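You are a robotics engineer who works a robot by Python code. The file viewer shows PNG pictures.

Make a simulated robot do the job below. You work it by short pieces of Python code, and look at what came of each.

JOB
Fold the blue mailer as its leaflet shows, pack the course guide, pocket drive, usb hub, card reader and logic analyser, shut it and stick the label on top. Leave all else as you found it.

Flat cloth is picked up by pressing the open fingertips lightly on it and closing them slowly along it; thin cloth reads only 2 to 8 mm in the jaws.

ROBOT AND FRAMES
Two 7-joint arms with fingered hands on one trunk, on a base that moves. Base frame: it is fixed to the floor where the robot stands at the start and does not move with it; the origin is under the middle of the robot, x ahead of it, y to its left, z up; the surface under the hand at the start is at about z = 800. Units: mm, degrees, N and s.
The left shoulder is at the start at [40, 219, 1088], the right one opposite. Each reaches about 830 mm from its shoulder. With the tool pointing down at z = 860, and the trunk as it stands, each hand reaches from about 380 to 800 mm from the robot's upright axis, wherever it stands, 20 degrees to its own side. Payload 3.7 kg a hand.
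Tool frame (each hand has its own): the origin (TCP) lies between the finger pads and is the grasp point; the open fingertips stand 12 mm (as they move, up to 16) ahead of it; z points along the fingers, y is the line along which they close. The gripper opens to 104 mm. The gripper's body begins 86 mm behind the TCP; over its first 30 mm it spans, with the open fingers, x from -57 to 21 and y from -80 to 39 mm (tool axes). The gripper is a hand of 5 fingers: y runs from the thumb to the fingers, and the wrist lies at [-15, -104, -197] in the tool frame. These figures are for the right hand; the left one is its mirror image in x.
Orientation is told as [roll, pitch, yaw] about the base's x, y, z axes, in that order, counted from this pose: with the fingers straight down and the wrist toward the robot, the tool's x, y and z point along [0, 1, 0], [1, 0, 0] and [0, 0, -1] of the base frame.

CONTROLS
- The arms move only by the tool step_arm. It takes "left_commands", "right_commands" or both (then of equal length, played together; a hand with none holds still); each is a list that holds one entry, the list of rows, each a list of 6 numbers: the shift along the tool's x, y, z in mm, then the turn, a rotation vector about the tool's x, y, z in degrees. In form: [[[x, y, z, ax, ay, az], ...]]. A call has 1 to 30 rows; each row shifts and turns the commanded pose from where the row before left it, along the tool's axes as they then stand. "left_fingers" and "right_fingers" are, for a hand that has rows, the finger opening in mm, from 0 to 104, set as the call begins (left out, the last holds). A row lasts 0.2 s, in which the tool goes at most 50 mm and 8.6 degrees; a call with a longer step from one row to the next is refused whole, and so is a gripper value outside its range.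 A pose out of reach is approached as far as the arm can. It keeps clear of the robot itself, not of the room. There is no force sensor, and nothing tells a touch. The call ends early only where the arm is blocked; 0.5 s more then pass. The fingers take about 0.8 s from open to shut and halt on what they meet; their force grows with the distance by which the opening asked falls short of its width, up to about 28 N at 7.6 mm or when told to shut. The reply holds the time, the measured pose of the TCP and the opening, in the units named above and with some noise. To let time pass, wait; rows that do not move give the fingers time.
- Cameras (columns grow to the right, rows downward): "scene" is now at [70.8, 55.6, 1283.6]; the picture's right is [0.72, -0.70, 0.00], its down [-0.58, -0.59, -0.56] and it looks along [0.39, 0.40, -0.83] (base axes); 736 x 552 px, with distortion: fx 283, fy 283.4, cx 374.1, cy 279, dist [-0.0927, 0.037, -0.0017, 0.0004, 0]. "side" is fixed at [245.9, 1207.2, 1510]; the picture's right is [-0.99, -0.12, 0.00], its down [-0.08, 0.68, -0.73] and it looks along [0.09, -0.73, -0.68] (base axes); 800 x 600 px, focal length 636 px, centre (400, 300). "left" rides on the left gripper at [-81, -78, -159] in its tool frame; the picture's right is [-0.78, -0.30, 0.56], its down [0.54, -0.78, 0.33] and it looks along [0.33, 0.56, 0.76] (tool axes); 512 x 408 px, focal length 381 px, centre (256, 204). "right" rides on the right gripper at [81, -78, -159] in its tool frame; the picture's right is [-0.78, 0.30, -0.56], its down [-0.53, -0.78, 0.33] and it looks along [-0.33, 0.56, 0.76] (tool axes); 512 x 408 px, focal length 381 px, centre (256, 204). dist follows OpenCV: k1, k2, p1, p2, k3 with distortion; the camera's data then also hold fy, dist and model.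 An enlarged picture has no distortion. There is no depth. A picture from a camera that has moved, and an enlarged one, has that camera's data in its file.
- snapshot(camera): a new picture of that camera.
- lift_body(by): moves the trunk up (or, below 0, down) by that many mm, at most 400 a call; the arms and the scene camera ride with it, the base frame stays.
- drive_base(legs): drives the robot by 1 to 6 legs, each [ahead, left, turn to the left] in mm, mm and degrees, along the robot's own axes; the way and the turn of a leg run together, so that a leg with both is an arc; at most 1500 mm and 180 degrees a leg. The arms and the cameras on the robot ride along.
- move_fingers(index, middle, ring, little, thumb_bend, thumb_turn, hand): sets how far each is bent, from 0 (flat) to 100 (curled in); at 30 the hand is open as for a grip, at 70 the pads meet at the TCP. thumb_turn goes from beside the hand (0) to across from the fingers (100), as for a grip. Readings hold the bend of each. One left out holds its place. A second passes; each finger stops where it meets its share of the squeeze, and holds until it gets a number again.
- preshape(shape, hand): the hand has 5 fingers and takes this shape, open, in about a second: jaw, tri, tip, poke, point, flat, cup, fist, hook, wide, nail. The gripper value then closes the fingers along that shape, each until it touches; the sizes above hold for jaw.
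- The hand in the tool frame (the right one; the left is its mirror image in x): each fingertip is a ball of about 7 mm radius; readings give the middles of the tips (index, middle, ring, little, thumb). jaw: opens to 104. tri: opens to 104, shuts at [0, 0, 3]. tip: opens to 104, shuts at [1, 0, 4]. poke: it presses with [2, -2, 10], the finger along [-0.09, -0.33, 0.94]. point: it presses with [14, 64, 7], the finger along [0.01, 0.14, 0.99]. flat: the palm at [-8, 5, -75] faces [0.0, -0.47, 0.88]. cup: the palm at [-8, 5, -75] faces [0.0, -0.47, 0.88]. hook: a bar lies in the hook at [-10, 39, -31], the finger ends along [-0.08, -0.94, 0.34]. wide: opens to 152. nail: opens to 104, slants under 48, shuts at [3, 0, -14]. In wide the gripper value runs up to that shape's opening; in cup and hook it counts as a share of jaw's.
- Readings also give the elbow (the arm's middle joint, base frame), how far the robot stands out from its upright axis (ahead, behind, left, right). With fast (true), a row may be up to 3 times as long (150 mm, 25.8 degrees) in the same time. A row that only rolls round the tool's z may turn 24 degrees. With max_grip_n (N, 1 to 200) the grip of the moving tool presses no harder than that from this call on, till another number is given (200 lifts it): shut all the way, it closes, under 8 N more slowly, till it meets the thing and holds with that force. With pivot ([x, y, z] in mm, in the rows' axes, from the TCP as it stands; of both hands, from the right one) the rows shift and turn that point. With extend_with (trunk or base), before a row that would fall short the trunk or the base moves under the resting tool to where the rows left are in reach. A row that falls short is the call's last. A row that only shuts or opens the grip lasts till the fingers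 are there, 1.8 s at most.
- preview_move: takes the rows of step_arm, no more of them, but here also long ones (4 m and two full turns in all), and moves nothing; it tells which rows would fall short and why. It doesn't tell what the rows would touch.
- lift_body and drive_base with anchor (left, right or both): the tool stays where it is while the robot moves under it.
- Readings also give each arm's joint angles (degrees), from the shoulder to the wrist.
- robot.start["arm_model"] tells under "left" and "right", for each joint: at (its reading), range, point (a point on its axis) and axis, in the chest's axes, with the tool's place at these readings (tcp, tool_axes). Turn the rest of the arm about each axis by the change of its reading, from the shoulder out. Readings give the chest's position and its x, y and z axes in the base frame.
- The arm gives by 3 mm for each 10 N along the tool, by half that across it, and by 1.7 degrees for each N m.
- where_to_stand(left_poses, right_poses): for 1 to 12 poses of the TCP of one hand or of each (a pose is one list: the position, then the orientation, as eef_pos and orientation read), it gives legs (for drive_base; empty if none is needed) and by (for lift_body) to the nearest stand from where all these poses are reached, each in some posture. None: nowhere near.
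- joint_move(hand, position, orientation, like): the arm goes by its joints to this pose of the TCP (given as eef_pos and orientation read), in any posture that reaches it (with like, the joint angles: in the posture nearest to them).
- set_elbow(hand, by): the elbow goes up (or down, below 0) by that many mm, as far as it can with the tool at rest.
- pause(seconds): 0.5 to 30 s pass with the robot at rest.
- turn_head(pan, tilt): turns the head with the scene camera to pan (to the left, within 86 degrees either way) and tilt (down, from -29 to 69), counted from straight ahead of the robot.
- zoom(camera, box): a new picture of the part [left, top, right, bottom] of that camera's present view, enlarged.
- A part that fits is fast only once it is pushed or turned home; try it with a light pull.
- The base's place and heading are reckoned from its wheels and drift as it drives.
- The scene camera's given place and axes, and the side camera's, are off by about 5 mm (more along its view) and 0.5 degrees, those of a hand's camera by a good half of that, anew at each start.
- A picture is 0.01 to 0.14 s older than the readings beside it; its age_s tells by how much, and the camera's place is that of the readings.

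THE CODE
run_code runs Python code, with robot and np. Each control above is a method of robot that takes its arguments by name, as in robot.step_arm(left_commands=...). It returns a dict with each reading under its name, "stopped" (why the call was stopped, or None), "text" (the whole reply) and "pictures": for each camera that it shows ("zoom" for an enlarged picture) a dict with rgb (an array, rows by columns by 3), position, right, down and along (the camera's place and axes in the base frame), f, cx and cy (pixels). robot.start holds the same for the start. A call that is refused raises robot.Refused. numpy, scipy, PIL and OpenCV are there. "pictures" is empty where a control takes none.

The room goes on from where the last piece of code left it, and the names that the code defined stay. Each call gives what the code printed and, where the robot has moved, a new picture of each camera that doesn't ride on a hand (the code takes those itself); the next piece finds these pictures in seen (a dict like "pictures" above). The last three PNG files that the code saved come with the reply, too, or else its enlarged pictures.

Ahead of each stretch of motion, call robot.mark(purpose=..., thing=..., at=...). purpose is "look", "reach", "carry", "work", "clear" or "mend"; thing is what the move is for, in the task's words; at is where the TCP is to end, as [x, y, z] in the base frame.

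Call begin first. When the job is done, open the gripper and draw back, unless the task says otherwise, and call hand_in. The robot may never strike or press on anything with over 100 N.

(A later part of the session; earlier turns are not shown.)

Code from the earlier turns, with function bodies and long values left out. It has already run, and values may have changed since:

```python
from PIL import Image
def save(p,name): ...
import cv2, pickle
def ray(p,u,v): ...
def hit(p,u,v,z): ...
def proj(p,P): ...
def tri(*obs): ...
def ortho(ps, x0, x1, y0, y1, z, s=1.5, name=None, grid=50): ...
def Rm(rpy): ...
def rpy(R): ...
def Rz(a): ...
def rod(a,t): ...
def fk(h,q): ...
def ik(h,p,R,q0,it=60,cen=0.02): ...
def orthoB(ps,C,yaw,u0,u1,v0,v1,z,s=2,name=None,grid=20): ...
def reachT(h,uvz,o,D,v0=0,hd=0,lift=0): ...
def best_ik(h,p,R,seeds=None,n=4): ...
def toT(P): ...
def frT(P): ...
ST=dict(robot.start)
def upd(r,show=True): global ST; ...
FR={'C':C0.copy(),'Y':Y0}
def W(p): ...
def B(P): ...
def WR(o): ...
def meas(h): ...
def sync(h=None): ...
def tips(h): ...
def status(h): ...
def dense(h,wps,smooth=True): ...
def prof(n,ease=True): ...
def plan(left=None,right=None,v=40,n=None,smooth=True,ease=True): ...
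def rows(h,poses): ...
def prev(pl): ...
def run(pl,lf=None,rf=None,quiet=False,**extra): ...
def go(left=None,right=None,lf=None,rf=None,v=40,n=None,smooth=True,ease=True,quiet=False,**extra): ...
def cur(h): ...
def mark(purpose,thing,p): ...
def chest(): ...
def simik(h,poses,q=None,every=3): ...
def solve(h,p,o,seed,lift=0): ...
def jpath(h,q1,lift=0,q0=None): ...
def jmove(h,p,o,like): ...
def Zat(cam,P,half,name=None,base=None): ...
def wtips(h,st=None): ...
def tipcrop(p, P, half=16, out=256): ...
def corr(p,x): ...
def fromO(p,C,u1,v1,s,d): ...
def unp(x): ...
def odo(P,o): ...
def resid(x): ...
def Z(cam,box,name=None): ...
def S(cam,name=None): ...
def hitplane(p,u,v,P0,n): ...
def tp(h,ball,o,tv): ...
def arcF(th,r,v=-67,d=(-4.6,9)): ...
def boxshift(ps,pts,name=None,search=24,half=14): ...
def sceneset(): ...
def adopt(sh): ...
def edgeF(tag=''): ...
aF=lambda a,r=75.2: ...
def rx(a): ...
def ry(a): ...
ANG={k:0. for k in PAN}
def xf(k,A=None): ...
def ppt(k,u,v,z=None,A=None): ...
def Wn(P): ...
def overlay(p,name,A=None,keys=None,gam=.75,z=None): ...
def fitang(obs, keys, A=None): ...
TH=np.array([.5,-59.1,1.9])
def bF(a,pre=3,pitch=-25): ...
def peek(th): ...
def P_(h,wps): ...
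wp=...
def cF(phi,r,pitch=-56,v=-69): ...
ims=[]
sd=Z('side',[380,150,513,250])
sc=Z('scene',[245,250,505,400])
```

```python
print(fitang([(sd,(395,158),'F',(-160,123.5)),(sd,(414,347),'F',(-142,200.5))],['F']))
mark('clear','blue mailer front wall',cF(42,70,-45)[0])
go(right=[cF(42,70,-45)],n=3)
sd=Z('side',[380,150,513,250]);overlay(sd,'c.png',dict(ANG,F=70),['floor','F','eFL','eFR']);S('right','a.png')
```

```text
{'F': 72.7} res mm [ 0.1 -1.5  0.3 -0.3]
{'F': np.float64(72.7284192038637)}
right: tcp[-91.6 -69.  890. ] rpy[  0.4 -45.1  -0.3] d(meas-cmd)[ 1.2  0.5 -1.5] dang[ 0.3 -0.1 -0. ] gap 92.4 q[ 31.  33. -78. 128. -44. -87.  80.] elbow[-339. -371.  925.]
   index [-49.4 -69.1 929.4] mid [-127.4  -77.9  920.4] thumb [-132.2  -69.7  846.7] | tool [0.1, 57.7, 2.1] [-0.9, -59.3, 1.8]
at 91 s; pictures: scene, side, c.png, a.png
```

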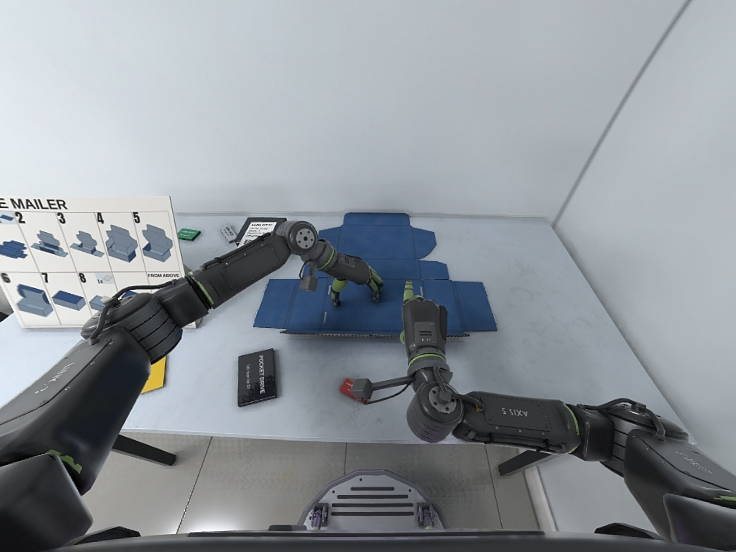

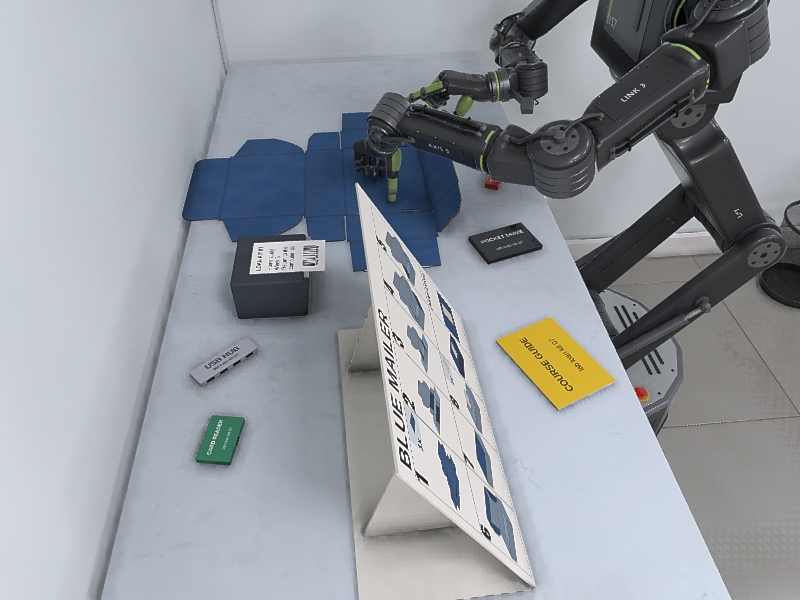

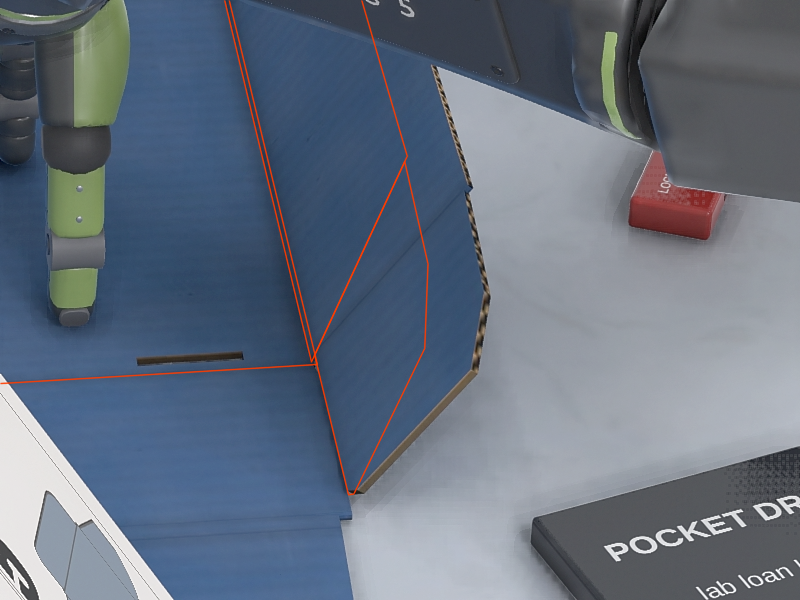

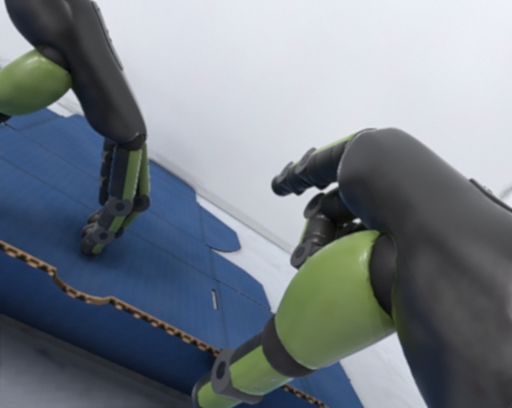

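```python
print(fitang([(sd,(466,188),'F',(-160,123.5)),(sd,(472,369),'F',(-142,200.5))],['F']))
mark('clear','blue mailer front wall',cF(22,72,-52)[0])
go(right=[cF(22,72,-52)],n=3)
sd=Z('side',[380,150,513,250]);overlay(sd,'c.png',dict(ANG,F=50),['floor','F','eFL','eFR']);S('right','a.png')
```

```text
{'F': 53.6} res mm [ 1.  -2.3  0.8 -0.7]
{'F': np.float64(53.632112447652204)}
right: tcp[-112.4  -69.4  875.3] rpy[ -0.1 -51.9  -0. ] d(meas-cmd)[ 0.7  0.1 -0.9] dang[-0.1  0.1 -0.1] gap 97.6 q[ 26.  34. -83. 125. -58. -86.  86.] elbow[-365. -379.  909.]
   index [-75.2 -69.3 919.4] mid [-151.6  -78.   901.3] thumb [-147.6  -70.3  827.5] | tool [0.1, 57.7, 2.1] [-0.9, -59.3, 1.8]
at 93 s; pictures: scene, side, c.png, a.png
```

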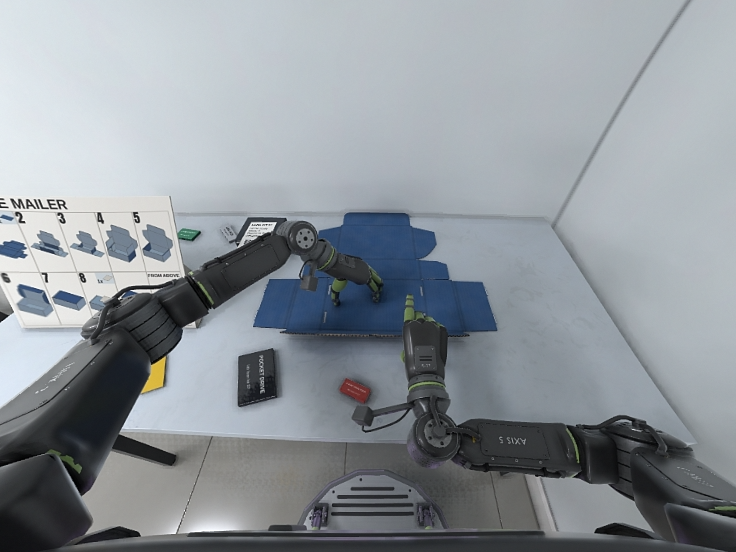

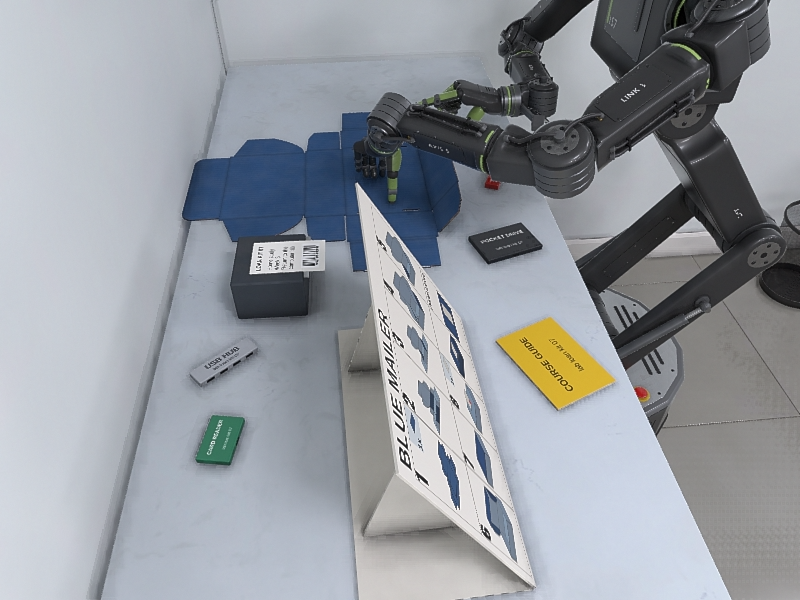

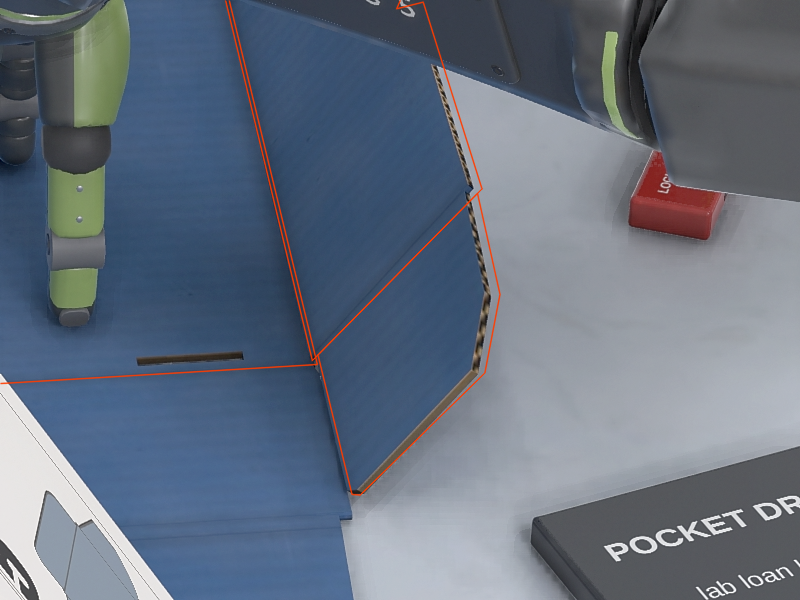

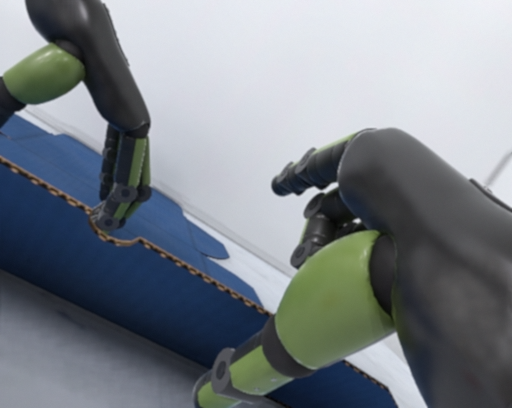

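```python
mark('reach','blue mailer floor',[32,50,810])
go(left=[([2,48,824],[0,0,-80]),([30,50,824],[0,0,-80]),([32,50,810.2],[0,0,-80])],right=[cF(42,66,-48)],n=7,lf=84)
mark('work','blue mailer front wall',cF(158,64,-15)[0])
go(right=[cF(60,66,-46),cF(80,66,-42),cF(100,66,-36),cF(120,65,-29),cF(140,64,-22),cF(158,64,-15)],n=10)
sd=Z('side',[380,150,513,250]);overlay(sd,'a.png',dict(ANG,F=165),['floor','F','eFL','eFR']);status('left')
mark('clear','blue mailer front wall',cF(62,70,-40)[0])
go(right=[cF(140,64,-22),cF(120,65,-29),cF(100,66,-36),cF(80,67,-40),cF(62,70,-40)],n=9)
sd=Z('side',[380,150,513,250]);overlay(sd,'c.png',dict(ANG,F=83),['floor','F','eFL','eFR'])
```

```text
left: tcp[ 33.9  49.4 813.6] rpy[ -0.1  -0.7 -80. ] d(meas-cmd)[ 1.9 -0.6  3.4] dang[-0.7 -0.  -0. ] gap 81.2 q[ 64.  19. -69.  59.  92. -62. -53.] elbow[-219.  310. 1034.]
   index [ 36.6   0.3 809.2] mid [ 52.6   4.9 811.3] thumb [ 25.3  98.7 810.6] | tool [-5.8, 48.8, 5.0] [0.1, -50.0, 2.4]
right: tcp[-90.3 -69.3 891.8] rpy[ -0.1 -48.4   0.1] d(meas-cmd)[1.9 0.2 0.9] dang[-0.1 -0.4  0. ] gap 97.7 q[ 30.  33. -79. 126. -48. -86.  82.] elbow[-344. -377.  922.]
   index [-50.4 -69.2 933.6] mid [-127.7  -78.   920.1] thumb [-128.5  -69.3  845.8] | tool [0.1, 57.7, 2.1] [0.1, -59.8, 2.0]
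right: tcp[ 32.4 -67.6 853.6] rpy[  0.4 -12.9   0.3] d(meas-cmd)[-2.2  1.9 11. ] dang[0.4 2.1 0.4] gap 97.7 q[ 49.  25. -62. 100.  11. -78.  63.] elbow[-260. -332.  972.]
   index [ 89.1 -67.2 864.4] mid [ 18.4 -76.7 898.3] thumb [-34.6 -70.4 840.5] | tool [0.1, 57.7, 2.1] [-2.4, -68.3, -2.2]
left: tcp[ 32.6  50.5 814.1] rpy[  0.2  -0.6 -79.7] d(meas-cmd)[0.6 0.5 3.9] dang[-0.6 -0.3  0.3] gap 83.5 q[ 64.  19. -69.  59.  92. -62. -53.] elbow[-222.  310. 1034.]
   index [ 35.6   1.4 809.6] mid [ 52.7   2.6 810.6] thumb [ 23.8  99.6 811.2] | tool [-5.8, 48.8, 5.0] [0.1, -50.0, 2.4]
right: tcp[-69.3 -68.9 903.6] rpy[  0.3 -39.8  -0. ] d(meas-cmd)[0.8 0.6 0.8] dang[0.2 0.2 0.2] gap 91.4 q[ 36.  32. -73. 128. -31. -87.  76.] elbow[-320. -370.  935.]
   index [-23.7 -68.8 938.9] mid [-102.1  -77.8  937.2] thumb [-114.1  -68.7  865.3] | tool [0.1, 57.7, 2.1] [0.2, -58.9, 0.8]
at 100 s; pictures: scene, side, a.png, c.png
```

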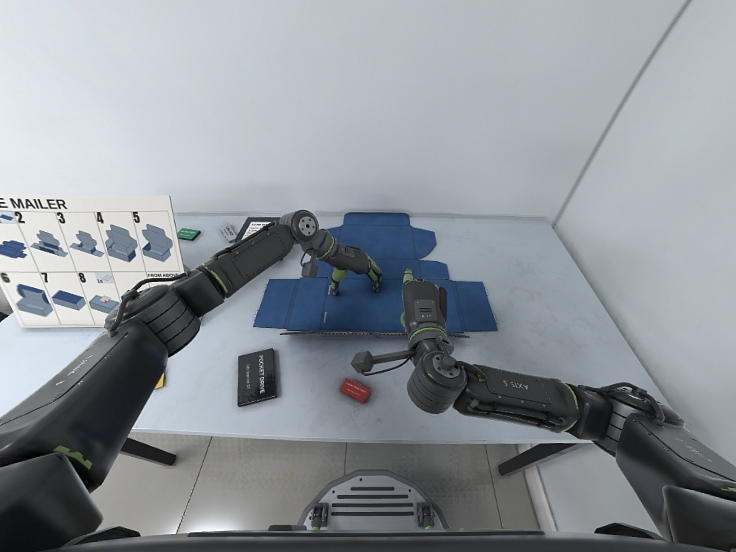

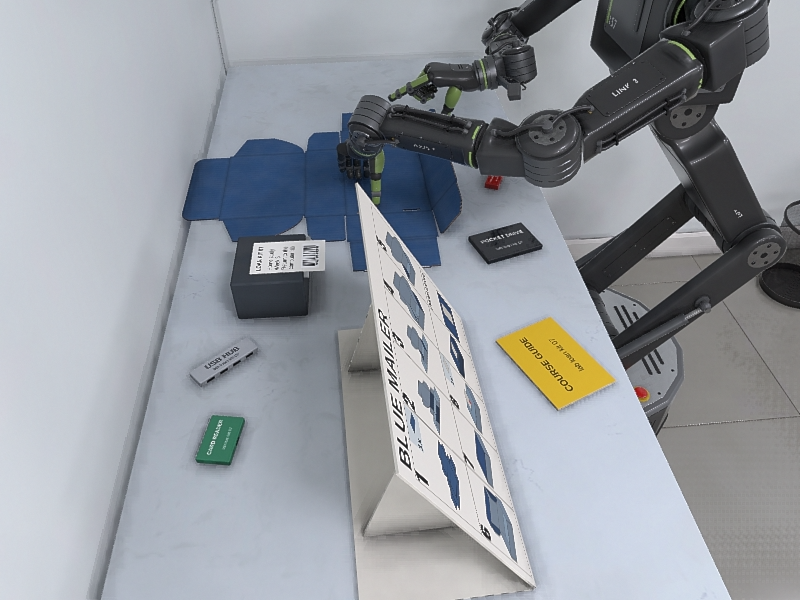

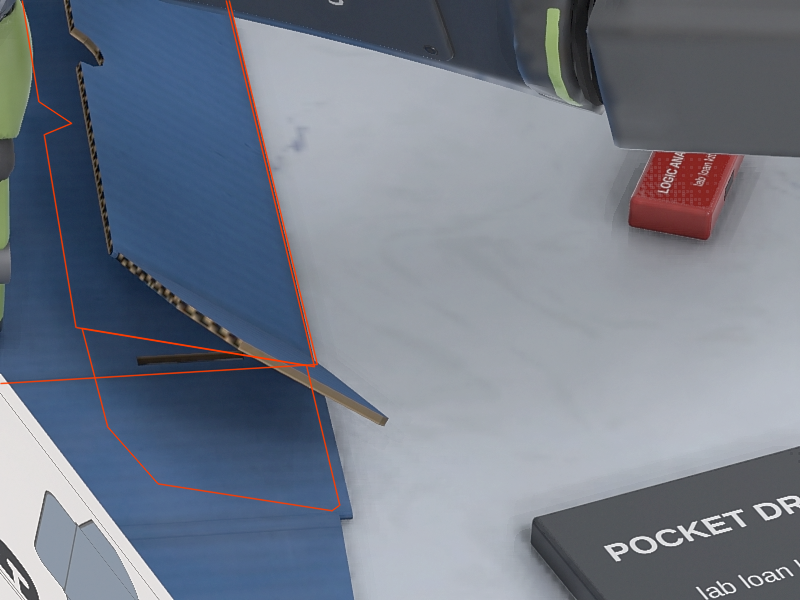

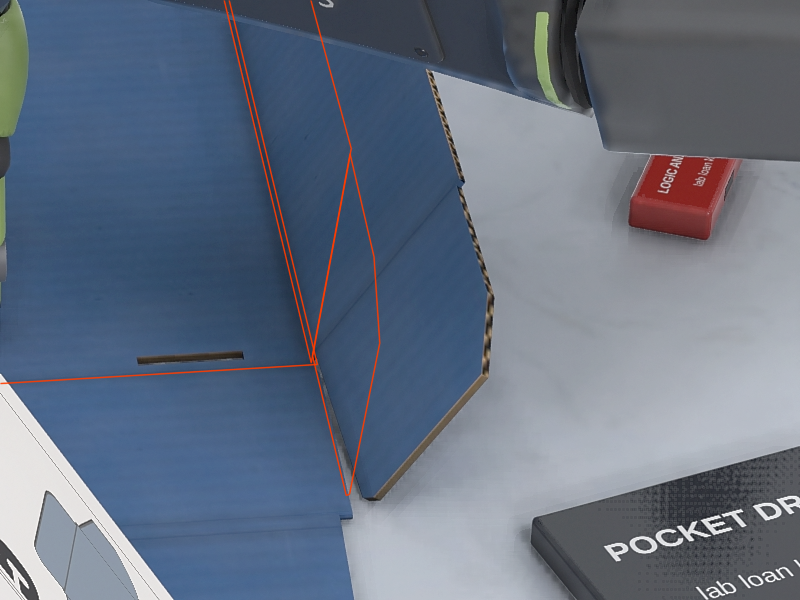

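```python
print(fitang([(sd,(458,184),'F',(-160,123.5)),(sd,(483,375),'eFL',(-142,200.5)),(sd,(366,497),'eFL',(-84,197))],['F','eFL']))
overlay(S('right'),'a.png',dict(ANG,F=55),['floor','F','eFL','eFR']);overlay(Z('scene',[245,250,505,400]),'b.png',dict(ANG,F=55));overlay(S('left'),'c.png',dict(ANG,F=55),['floor','F','eFL','eFR'])
```

```text
{'F': 55.6, 'eFL': -4.3} res mm [ 1.4 -2.2  0.3 -1.  -0.4  1.2]
{'F': np.float64(55.623889363044384), 'eFL': np.float64(-4.269665706887453)}
at 102 s; pictures: a.png, b.png, c.png
```

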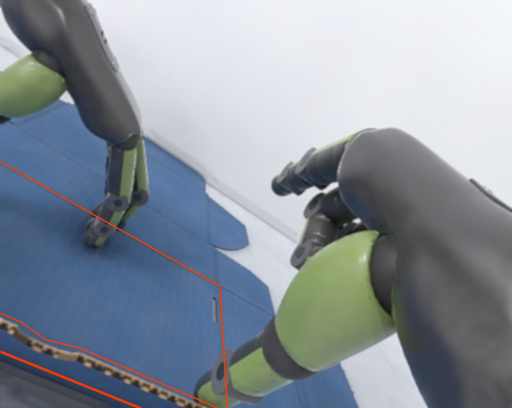

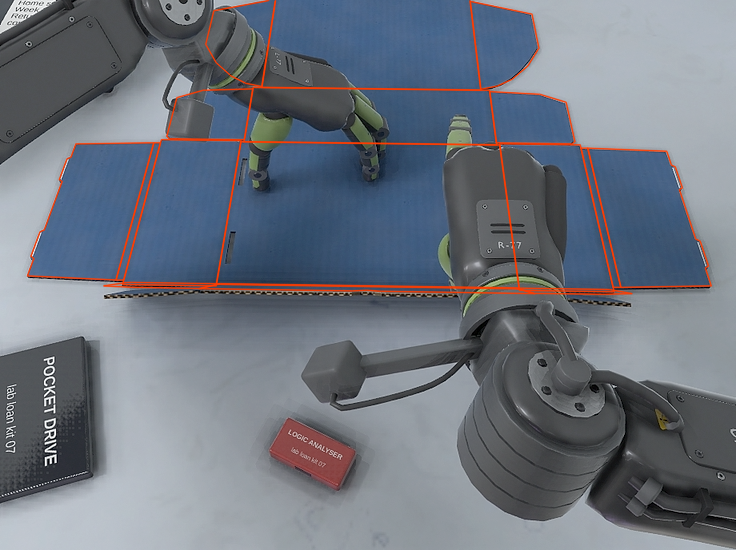

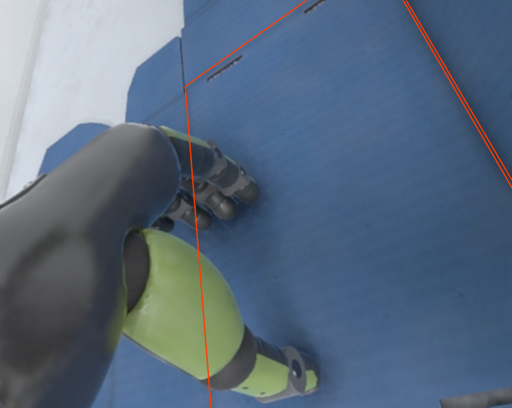

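```python
mark('clear','blue mailer front wall',tp('right',[-95,-75,900],[0,-35,0],TH)[0])
go(right=[tp('right',[-103,-70,880],[0,-38,0],TH),tp('right',[-95,-75,900],[0,-35,0],TH)],n=5)
sd=Z('side',[380,150,513,250]);overlay(sd,'c.png',dict(ANG,F=70),['floor','F','eFL','eFR'])
```

```text
right: tcp[-47.5 -74.4 934.9] rpy[  0.4 -34.8  -0.1] d(meas-cmd)[ 0.2  1.1 -0.6] dang[0.3 0.2 0.1] gap 91.1 q[ 41.  31. -66. 129. -17. -90.  69.] elbow[-298. -364.  951.]
   index [  1.1 -74.4 966.1] mid [-77.3 -83.4 971.2] thumb [-96.4 -73.3 899.9] | tool [0.1, 57.7, 2.1] [1.0, -60.1, 0.9]
at 104 s; pictures: scene, side, c.png
```

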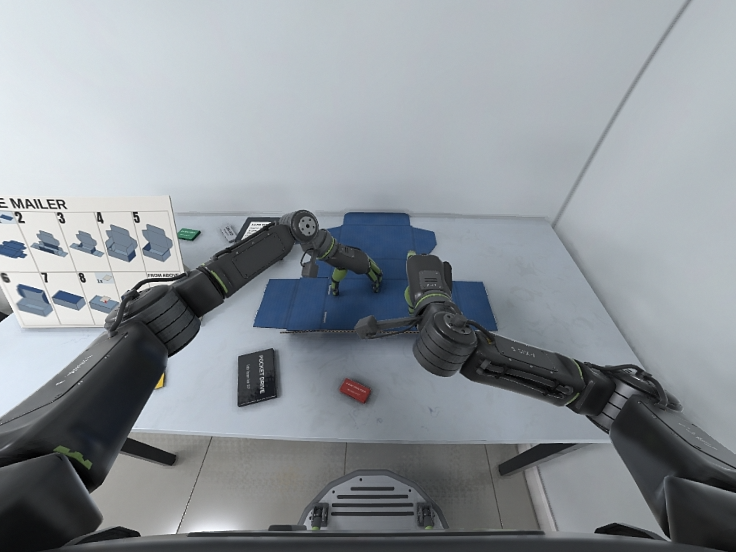

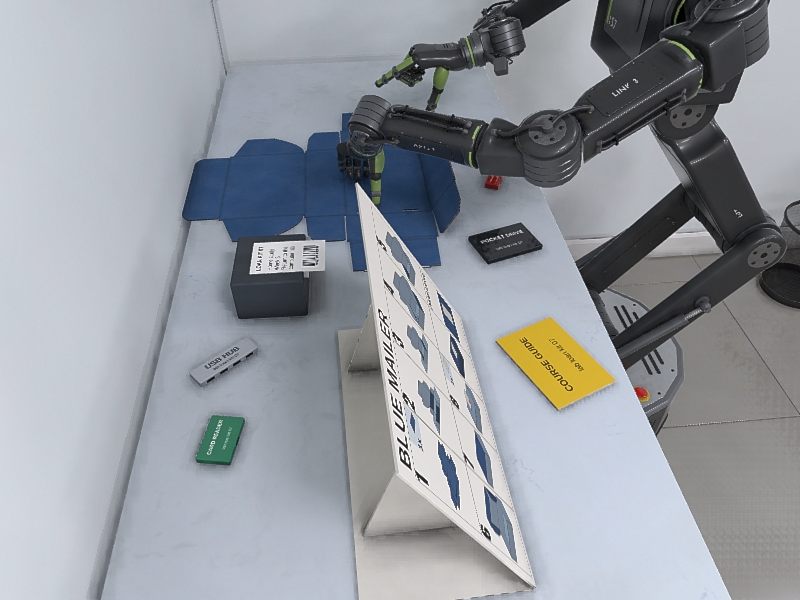

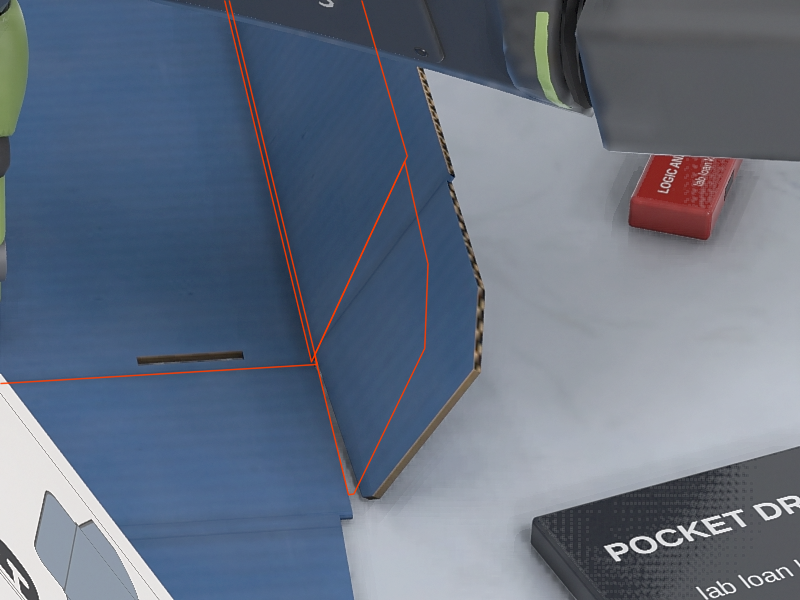

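```python
print(fitang([(sd,(449,178),'F',(-160,123.5)),(sd,(475,369),'eFL',(-142,200.5)),(sd,(366,496),'eFL',(-84,197))],['F','eFL']))
mark('work','blue mailer front wall',cF(109,62,-40)[0])
go(right=[tp('right',[-135,-70,888],[0,-42,0],TH),tp('right',[-146,-69,858],[0,-45,0],TH),cF(45,63,-45),cF(65,62,-45),cF(88,62,-43),cF(109,62,-40)],n=14)
sd=Z('side',[380,150,513,250]);overlay(sd,'a.png',dict(ANG,F=115),['floor','F','eFL','eFR'])
r=upd(robot.pause(seconds=12));status('right')
mark('clear','blue mailer front wall',cF(45,66,-45)[0])
go(right=[cF(88,62,-43),cF(65,63,-45),cF(45,66,-45)],n=8)
sd=Z('side',[380,150,513,250]);overlay(sd,'c.png',dict(ANG,F=70),['floor','F','eFL','eFR'])
```

```text
{'F': 58.5, 'eFL': -4.1} res mm [ 0.9 -2.   0.3 -0.6 -0.5  1.3]
{'F': np.float64(58.47943769189421), 'eFL': np.float64(-4.144592657348583)}
right: tcp[-16.8 -68.2 900.2] rpy[ -0.2 -39.6   0.1] d(meas-cmd)[0.3 1.3 0.6] dang[-0.2  0.4 -0. ] gap 88.8 q[ 40.  31. -71. 119. -26. -81.  77.] elbow[-300. -366.  948.]
   index [ 29.  -68.1 935.4] mid [-49.5 -76.8 933.9] thumb [-60.  -68.9 863.3] | tool [0.1, 57.7, 2.1] [-0.6, -56.8, 0.9]
right: tcp[-16.8 -68.3 900.5] rpy[ -0.1 -39.6   0.1] d(meas-cmd)[0.3 1.2 0.9] dang[-0.1  0.4  0. ] gap 87.6 q[ 40.  31. -71. 119. -26. -81.  77.] elbow[-300. -366.  948.]
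   index [ 29.  -68.1 935.7] mid [-49.5 -77.  934.2] thumb [-58.9 -67.5 864.1] | tool [0.1, 57.7, 2.1] [0.9, -55.7, 1.2]
right: tcp[-87.9 -68.8 889.6] rpy[  0.1 -44.7  -0.1] d(meas-cmd)[-0.4  0.7 -1.7] dang[ 0.1  0.3 -0. ] gap 92.1 q[ 32.  33. -78. 128. -42. -87.  80.] elbow[-338. -373.  925.]
   index [-45.4 -68.7 928.7] mid [-123.4  -77.5  920.3] thumb [-129.1  -67.7  846.7] | tool [0.1, 57.7, 2.1] [1.0, -59.5, 1.5]
at 121 s; pictures: scene, side, a.png, c.png
```

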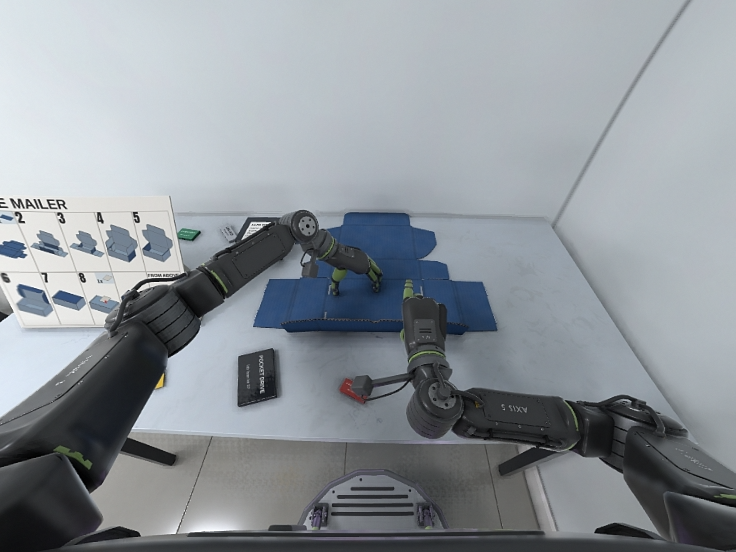

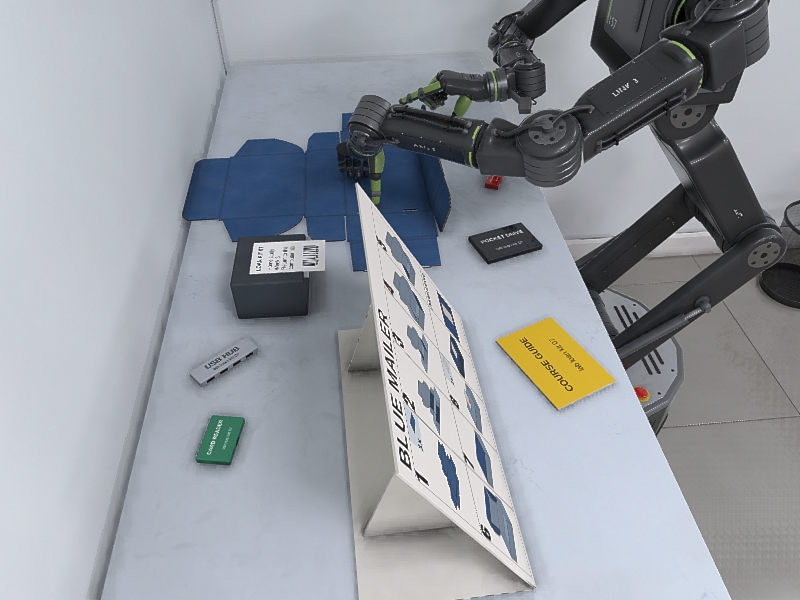

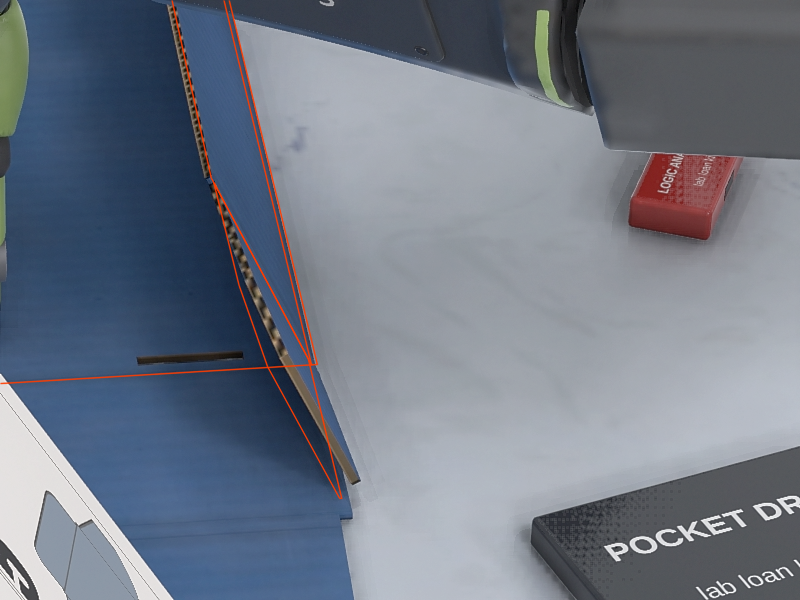

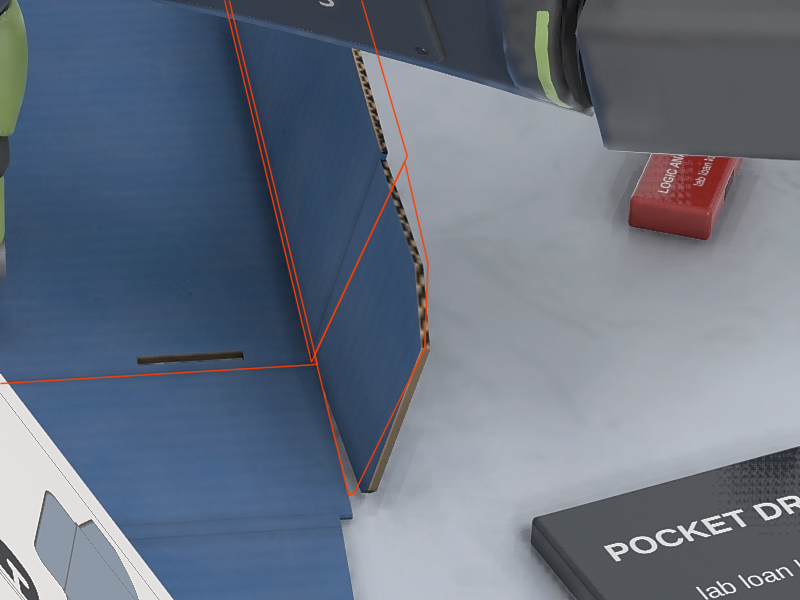

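```python
print(fitang([(sd,(381,155),'F',(-160,123.5)),(sd,(421,347),'eFL',(-142,200.5)),(sd,(361,490),'eFL',(-84,197))],['F','eFL']))
mark('work','blue mailer front wall',cF(115,62,-38)[0])
go(right=[cF(65,62,-45),cF(90,62,-43),cF(115,62,-38)],n=7)
sd=Z('side',[380,150,513,250]);overlay(sd,'a.png',dict(ANG,F=122),['floor','F','eFL','eFR'])
r=upd(robot.pause(seconds=25));status('right')
mark('clear','blue mailer front wall',cF(55,66,-45)[0])
go(right=[cF(90,62,-43),cF(70,63,-45),cF(55,66,-45)],n=8)
sd=Z('side',[380,150,513,250]);overlay(sd,'c.png',dict(ANG,F=80),['floor','F','eFL','eFR'])
```

```text
{'F': 75.8, 'eFL': -3.6} res mm [ 0.4 -1.3 -0.3 -0.1  0.1  2. ]
{'F': np.float64(75.8208209115604), 'eFL': np.float64(-3.5817847776972447)}
right: tcp[ -9.2 -69.2 895.9] rpy[ -0.1 -37.8  -0. ] d(meas-cmd)[0.5 0.3 0.3] dang[-0.1  0.2 -0.1] gap 92.1 q[ 41.  31. -70. 117. -23. -80.  77.] elbow[-295. -365.  952.]
   index [ 37.7 -69.1 929.6] mid [-40.8 -77.9 930.6] thumb [-56.2 -69.  858.7] | tool [0.1, 57.7, 2.1] [0.2, -59.9, 0.6]
right: tcp[ -9.1 -69.6 895.8] rpy[ -0.2 -37.9  -0. ] d(meas-cmd)[ 0.6 -0.1  0.2] dang[-0.2  0.1 -0.1] gap 86.8 q[ 41.  31. -70. 117. -23. -80.  77.] elbow[-295. -364.  951.]
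   index [ 37.7 -69.5 929.6] mid [-40.8 -78.1 930.5] thumb [-53.7 -68.6 859.3] | tool [0.1, 57.7, 2.1] [1.0, -57.6, 1.4]
right: tcp[-78.4 -70.7 897.7] rpy[  0.4 -44.8  -0. ] d(meas-cmd)[ 0.3 -1.2 -1. ] dang[0.3 0.2 0.3] gap 92.7 q[ 33.  33. -76. 128. -40. -86.  79.] elbow[-332. -373.  926.]
   index [-36.  -70.6 936.9] mid [-113.9  -79.8  928.3] thumb [-119.5  -71.3  854.8] | tool [0.1, 57.7, 2.1] [-0.6, -59.4, 1.5]
at 151 s; pictures: scene, side, a.png, c.png
```

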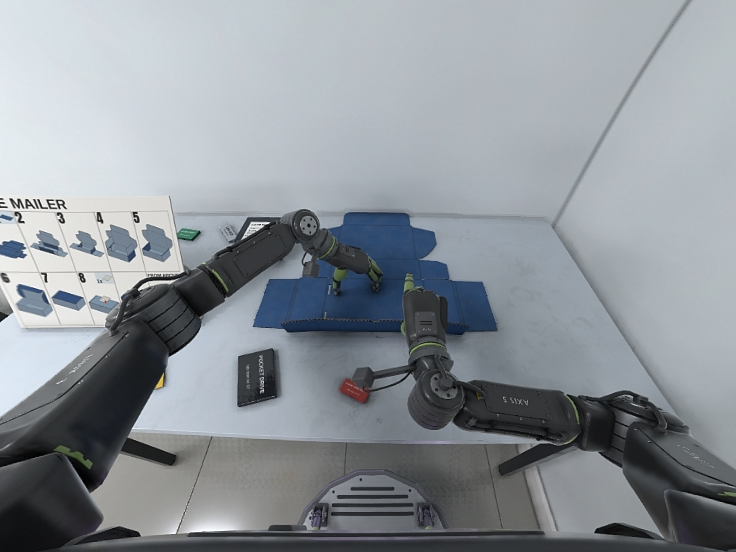

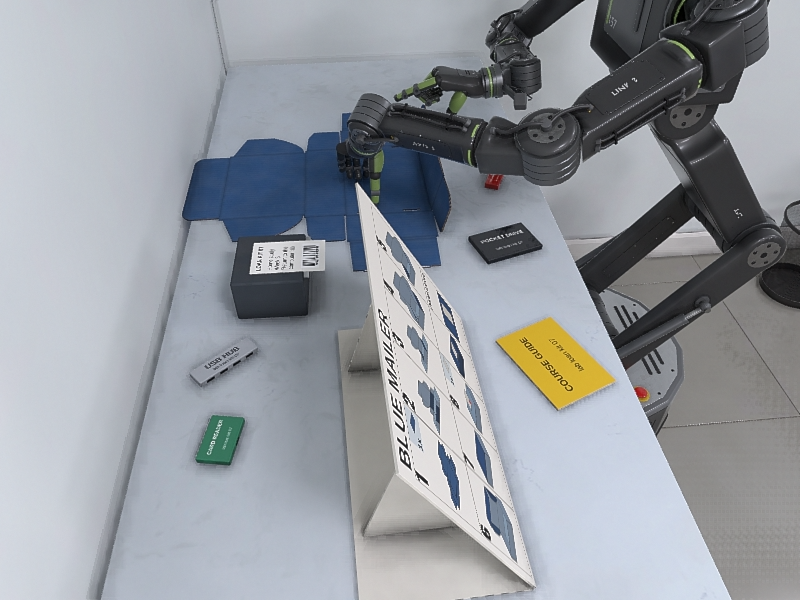

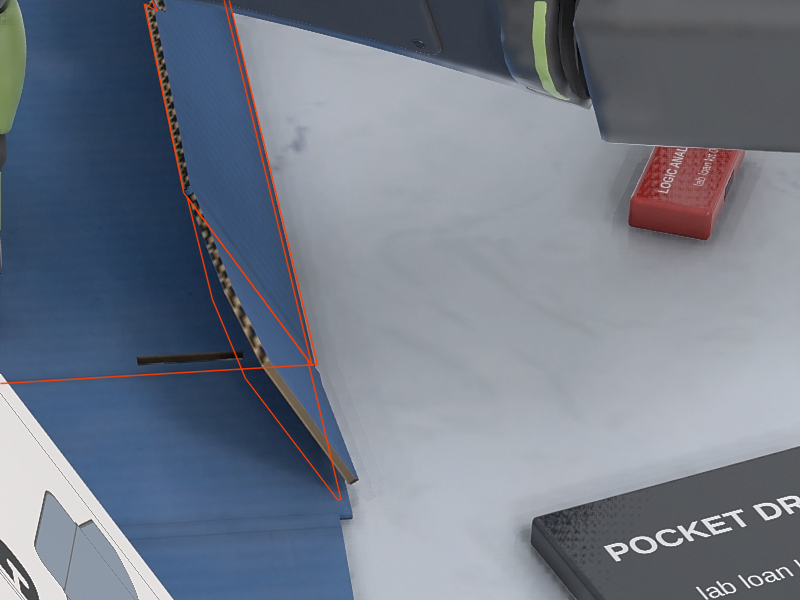

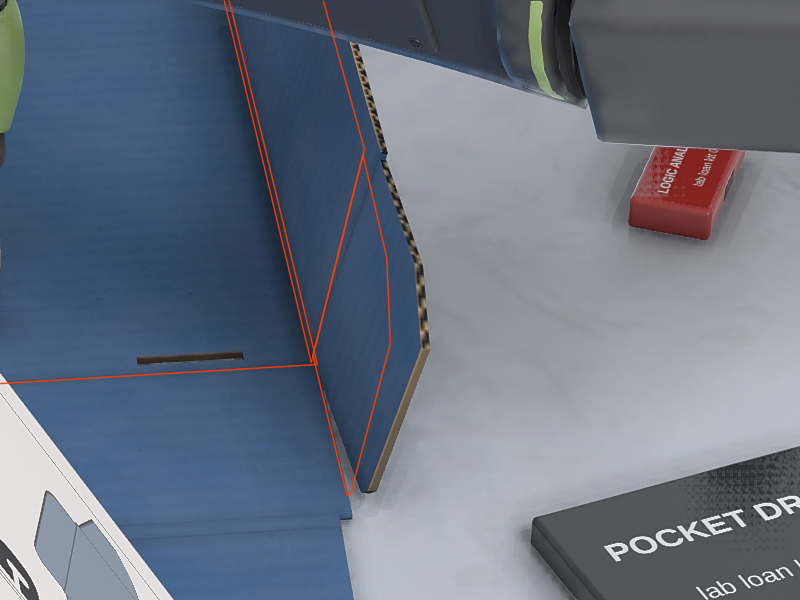

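```python
ANG.update(F=75.8,eFL=-4,eFR=-4)
p=S('scene')
print('table far right',B(hit(p,549,218,800)),'near right',B(hit(p,693,443,800)),'front edge',B(hit(p,400,441,800)),B(hit(p,100,431,800)))
print('wall corner dir',B(hitplane(p,620,110,W([388,0,0]),Rz(FR['Y'])[:,0])),B(hitplane(p,670,35,W([388,0,0]),Rz(FR['Y'])[:,0])))
print('robot',B([*ST['robot x, y, heading'][:2],0]),ST['robot x, y, heading'][2]-FR['Y'],ST['chest position'])
def solveD(h,p,o,seed,fwd=0,lift=0,side=0,pr=True):
    c,Rc=chest();c=c+[0,0,lift]+Rz(FR['Y'])@np.array([fwd,side,0])
    q,e,mg,P=ik(h,Rc.T@(W(p)-c),Rc.T@WR(o),seed,it=45)
    if pr: print(h,np.round(p),np.round(rpy(Rm(o) if np.shape(o)==(3,) else o)),'err %.0f m %.0f'%(e,mg),np.round(q),'elb',np.round(B(c+Rc@P[3])),'wr',np.round(B(c+Rc@P[5])))
    return q
THn=np.array([-.5,-36,-8.7]);IP_=np.array([14,63,0.])
def Ro(yaw,pitch,tilt=0): # tilt: toward the robot about the box's v axis
    return ry(-tilt)@Rm([0,pitch,yaw])
q=np.array(ST['right_joint angles'])
for fwd,lift in((90,-50),):
  for a in [tp('right',[0,-150,900],Ro(30,-20),TH),tp('right',[190,-165,807],Ro(50,-10),THn),tp('right',[195,-160,810],Ro(50,-55),TH),tp('right',[170,-155,880],Ro(60,-65,15),TH),tp('right',[80,-155,925],Ro(70,-70,50),TH),
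          tp('right',[175,-140,830],Ro(80,-50),IP_),tp('right',[90,-125,905],Ro(90,-55),IP_),tp('right',[30,-110,860],Ro(90,-20),IP_),tp('right',[0,-295,807],Ro(90,-10),THn),tp('right',[0,-270,812],Ro(90,-50),TH),([0,-120,900],[0,0,90])]:
    q=solveD('right',*a,q,fwd,lift)
```

```text
table far right [ 379.4 -600.   800. ] near right [-311.2 -578.8  800. ] front edge [-311.   -49.4  800. ] [-313.2  510.3  800. ]
wall corner dir [ 388.  -642.5 1138.1] [ 388.  -648.2 1276.6]
robot [-533.3   -2.9    0. ] 1.09893951672408 [-104.3, -20.3, 1157.0]
right [  48. -123.  922.] [  0. -20.  30.] err 0 m 18 [ 62.  57. -65. 126.  41. -55.  45.] elb [-223. -475. 1025.] wr [ -88. -219. 1072.]
right [ 213. -136.  805.] [ -0. -10.  50.] err 0 m 53 [ 65.  30. -64.  59.  89. -47. -34.] elb [-135. -361.  994.] wr [ 137. -251.  981.]
right [ 216. -136.  860.] [ -0. -55.  50.] err 0 m 40 [ 35.  17.  -7.  64. 104. -50. -82.] elb [-207. -308.  867.] wr [  85. -315.  887.]
right [ 168. -135.  936.] [-38. -68.  95.] err 0 m 33 [ 34.  10.  10.  68. 109. -73. -96.] elb [-208. -274.  857.] wr [  75. -336.  899.]
right [  41. -138.  966.] [-92. -44. 154.] err 0 m 21 [  24.   12.   12.   81.  124.  -94. -122.] elb [-253. -287.  831.] wr [  25. -351.  899.]
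right [ 182. -182.  782.] [  0. -50.  80.] err 36 m 1 [  62.   17.   -8.    3.  101.  -95. -114.] elb [-119. -309.  982.] wr [ 128. -392.  846.]
right [ 104. -161.  853.] [  0. -55.  90.] err 1030 m 1 [ 169.  -22.  -12.    3.   97. -114. -171.] elb [-363. -100. 1398.] wr [-308.    9. 1665.]
right [  44. -169.  838.] [  0. -20.  90.] err 1007 m 1 [ 169.  -22.  -23.    3.   86. -104. -171.] elb [-363.  -97. 1397.] wr [-308.   12. 1664.]
right [  -0. -258.  805.] [  0. -10.  90.] err 1022 m 1 [ 169.  -22.  -25.    3.   83. -110. -171.] elb [-362.  -96. 1396.] wr [-308.   12. 1663.]
right [   1. -233.  858.] [  0. -50.  90.] err 991 m 1 [ 169.  -22.  -21.    3.   88. -114. -171.] elb [-363.  -97. 1397.] wr [-308.   11. 1664.]
right [   0 -120  900] [ 0.  0. 90.] err 949 m 1 [ 169.  -22.  -15.    3.   94. -109. -171.] elb [-363.  -99. 1398.] wr [-308.   10. 1664.]
at 153 s; pictures: none, as the robot has not moved
```

```python
def toolview(p,h,xoff,name,y0=-190,y1=130,z0=-260,z1=30,s=3):
    pR,RR=meas(h);ys=y1-(np.arange(int((y1-y0)*s))+.5)/s;zs=z0+(np.arange(int((z1-z0)*s))+.5)/s
    Yg,Zg=np.meshgrid(ys,zs);P=pR+np.stack([np.full(Yg.size,xoff),Yg.ravel(),Zg.ravel()],1)@RR.T
    uv=proj(p,P).astype(np.float32).reshape(*Yg.shape,2);im=cv2.remap(np.asarray(p['rgb']).astype(np.uint8),uv[...,0],uv[...,1],cv2.INTER_LINEAR)
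    for y in range(y0+10,y1,20):
        cv2.putText(im,str(y),(int((y1-y)*s)-12,12),0,.4,(255,0,0),1)
        for z in range(z0,z1,20): cv2.drawMarker(im,(int((y1-y)*s),int((z-z0)*s)),(255,255,0),cv2.MARKER_CROSS,5,1)
    for z in range(z0,z1,20): cv2.putText(im,str(z),(0,int((z-z0)*s)+4),0,.4,(255,0,0),1)
    Image.fromarray(im).save(name)
pR,RR=meas('right')
p=Zat('side',pR+RR@[0,-40,-100],110)
toolview(p,'right',0,'a.png')
Zat('scene',pR+RR@[0,-60,-120],100,'b.png')
```

```text
at 156 s; pictures: a.png, b.png
```

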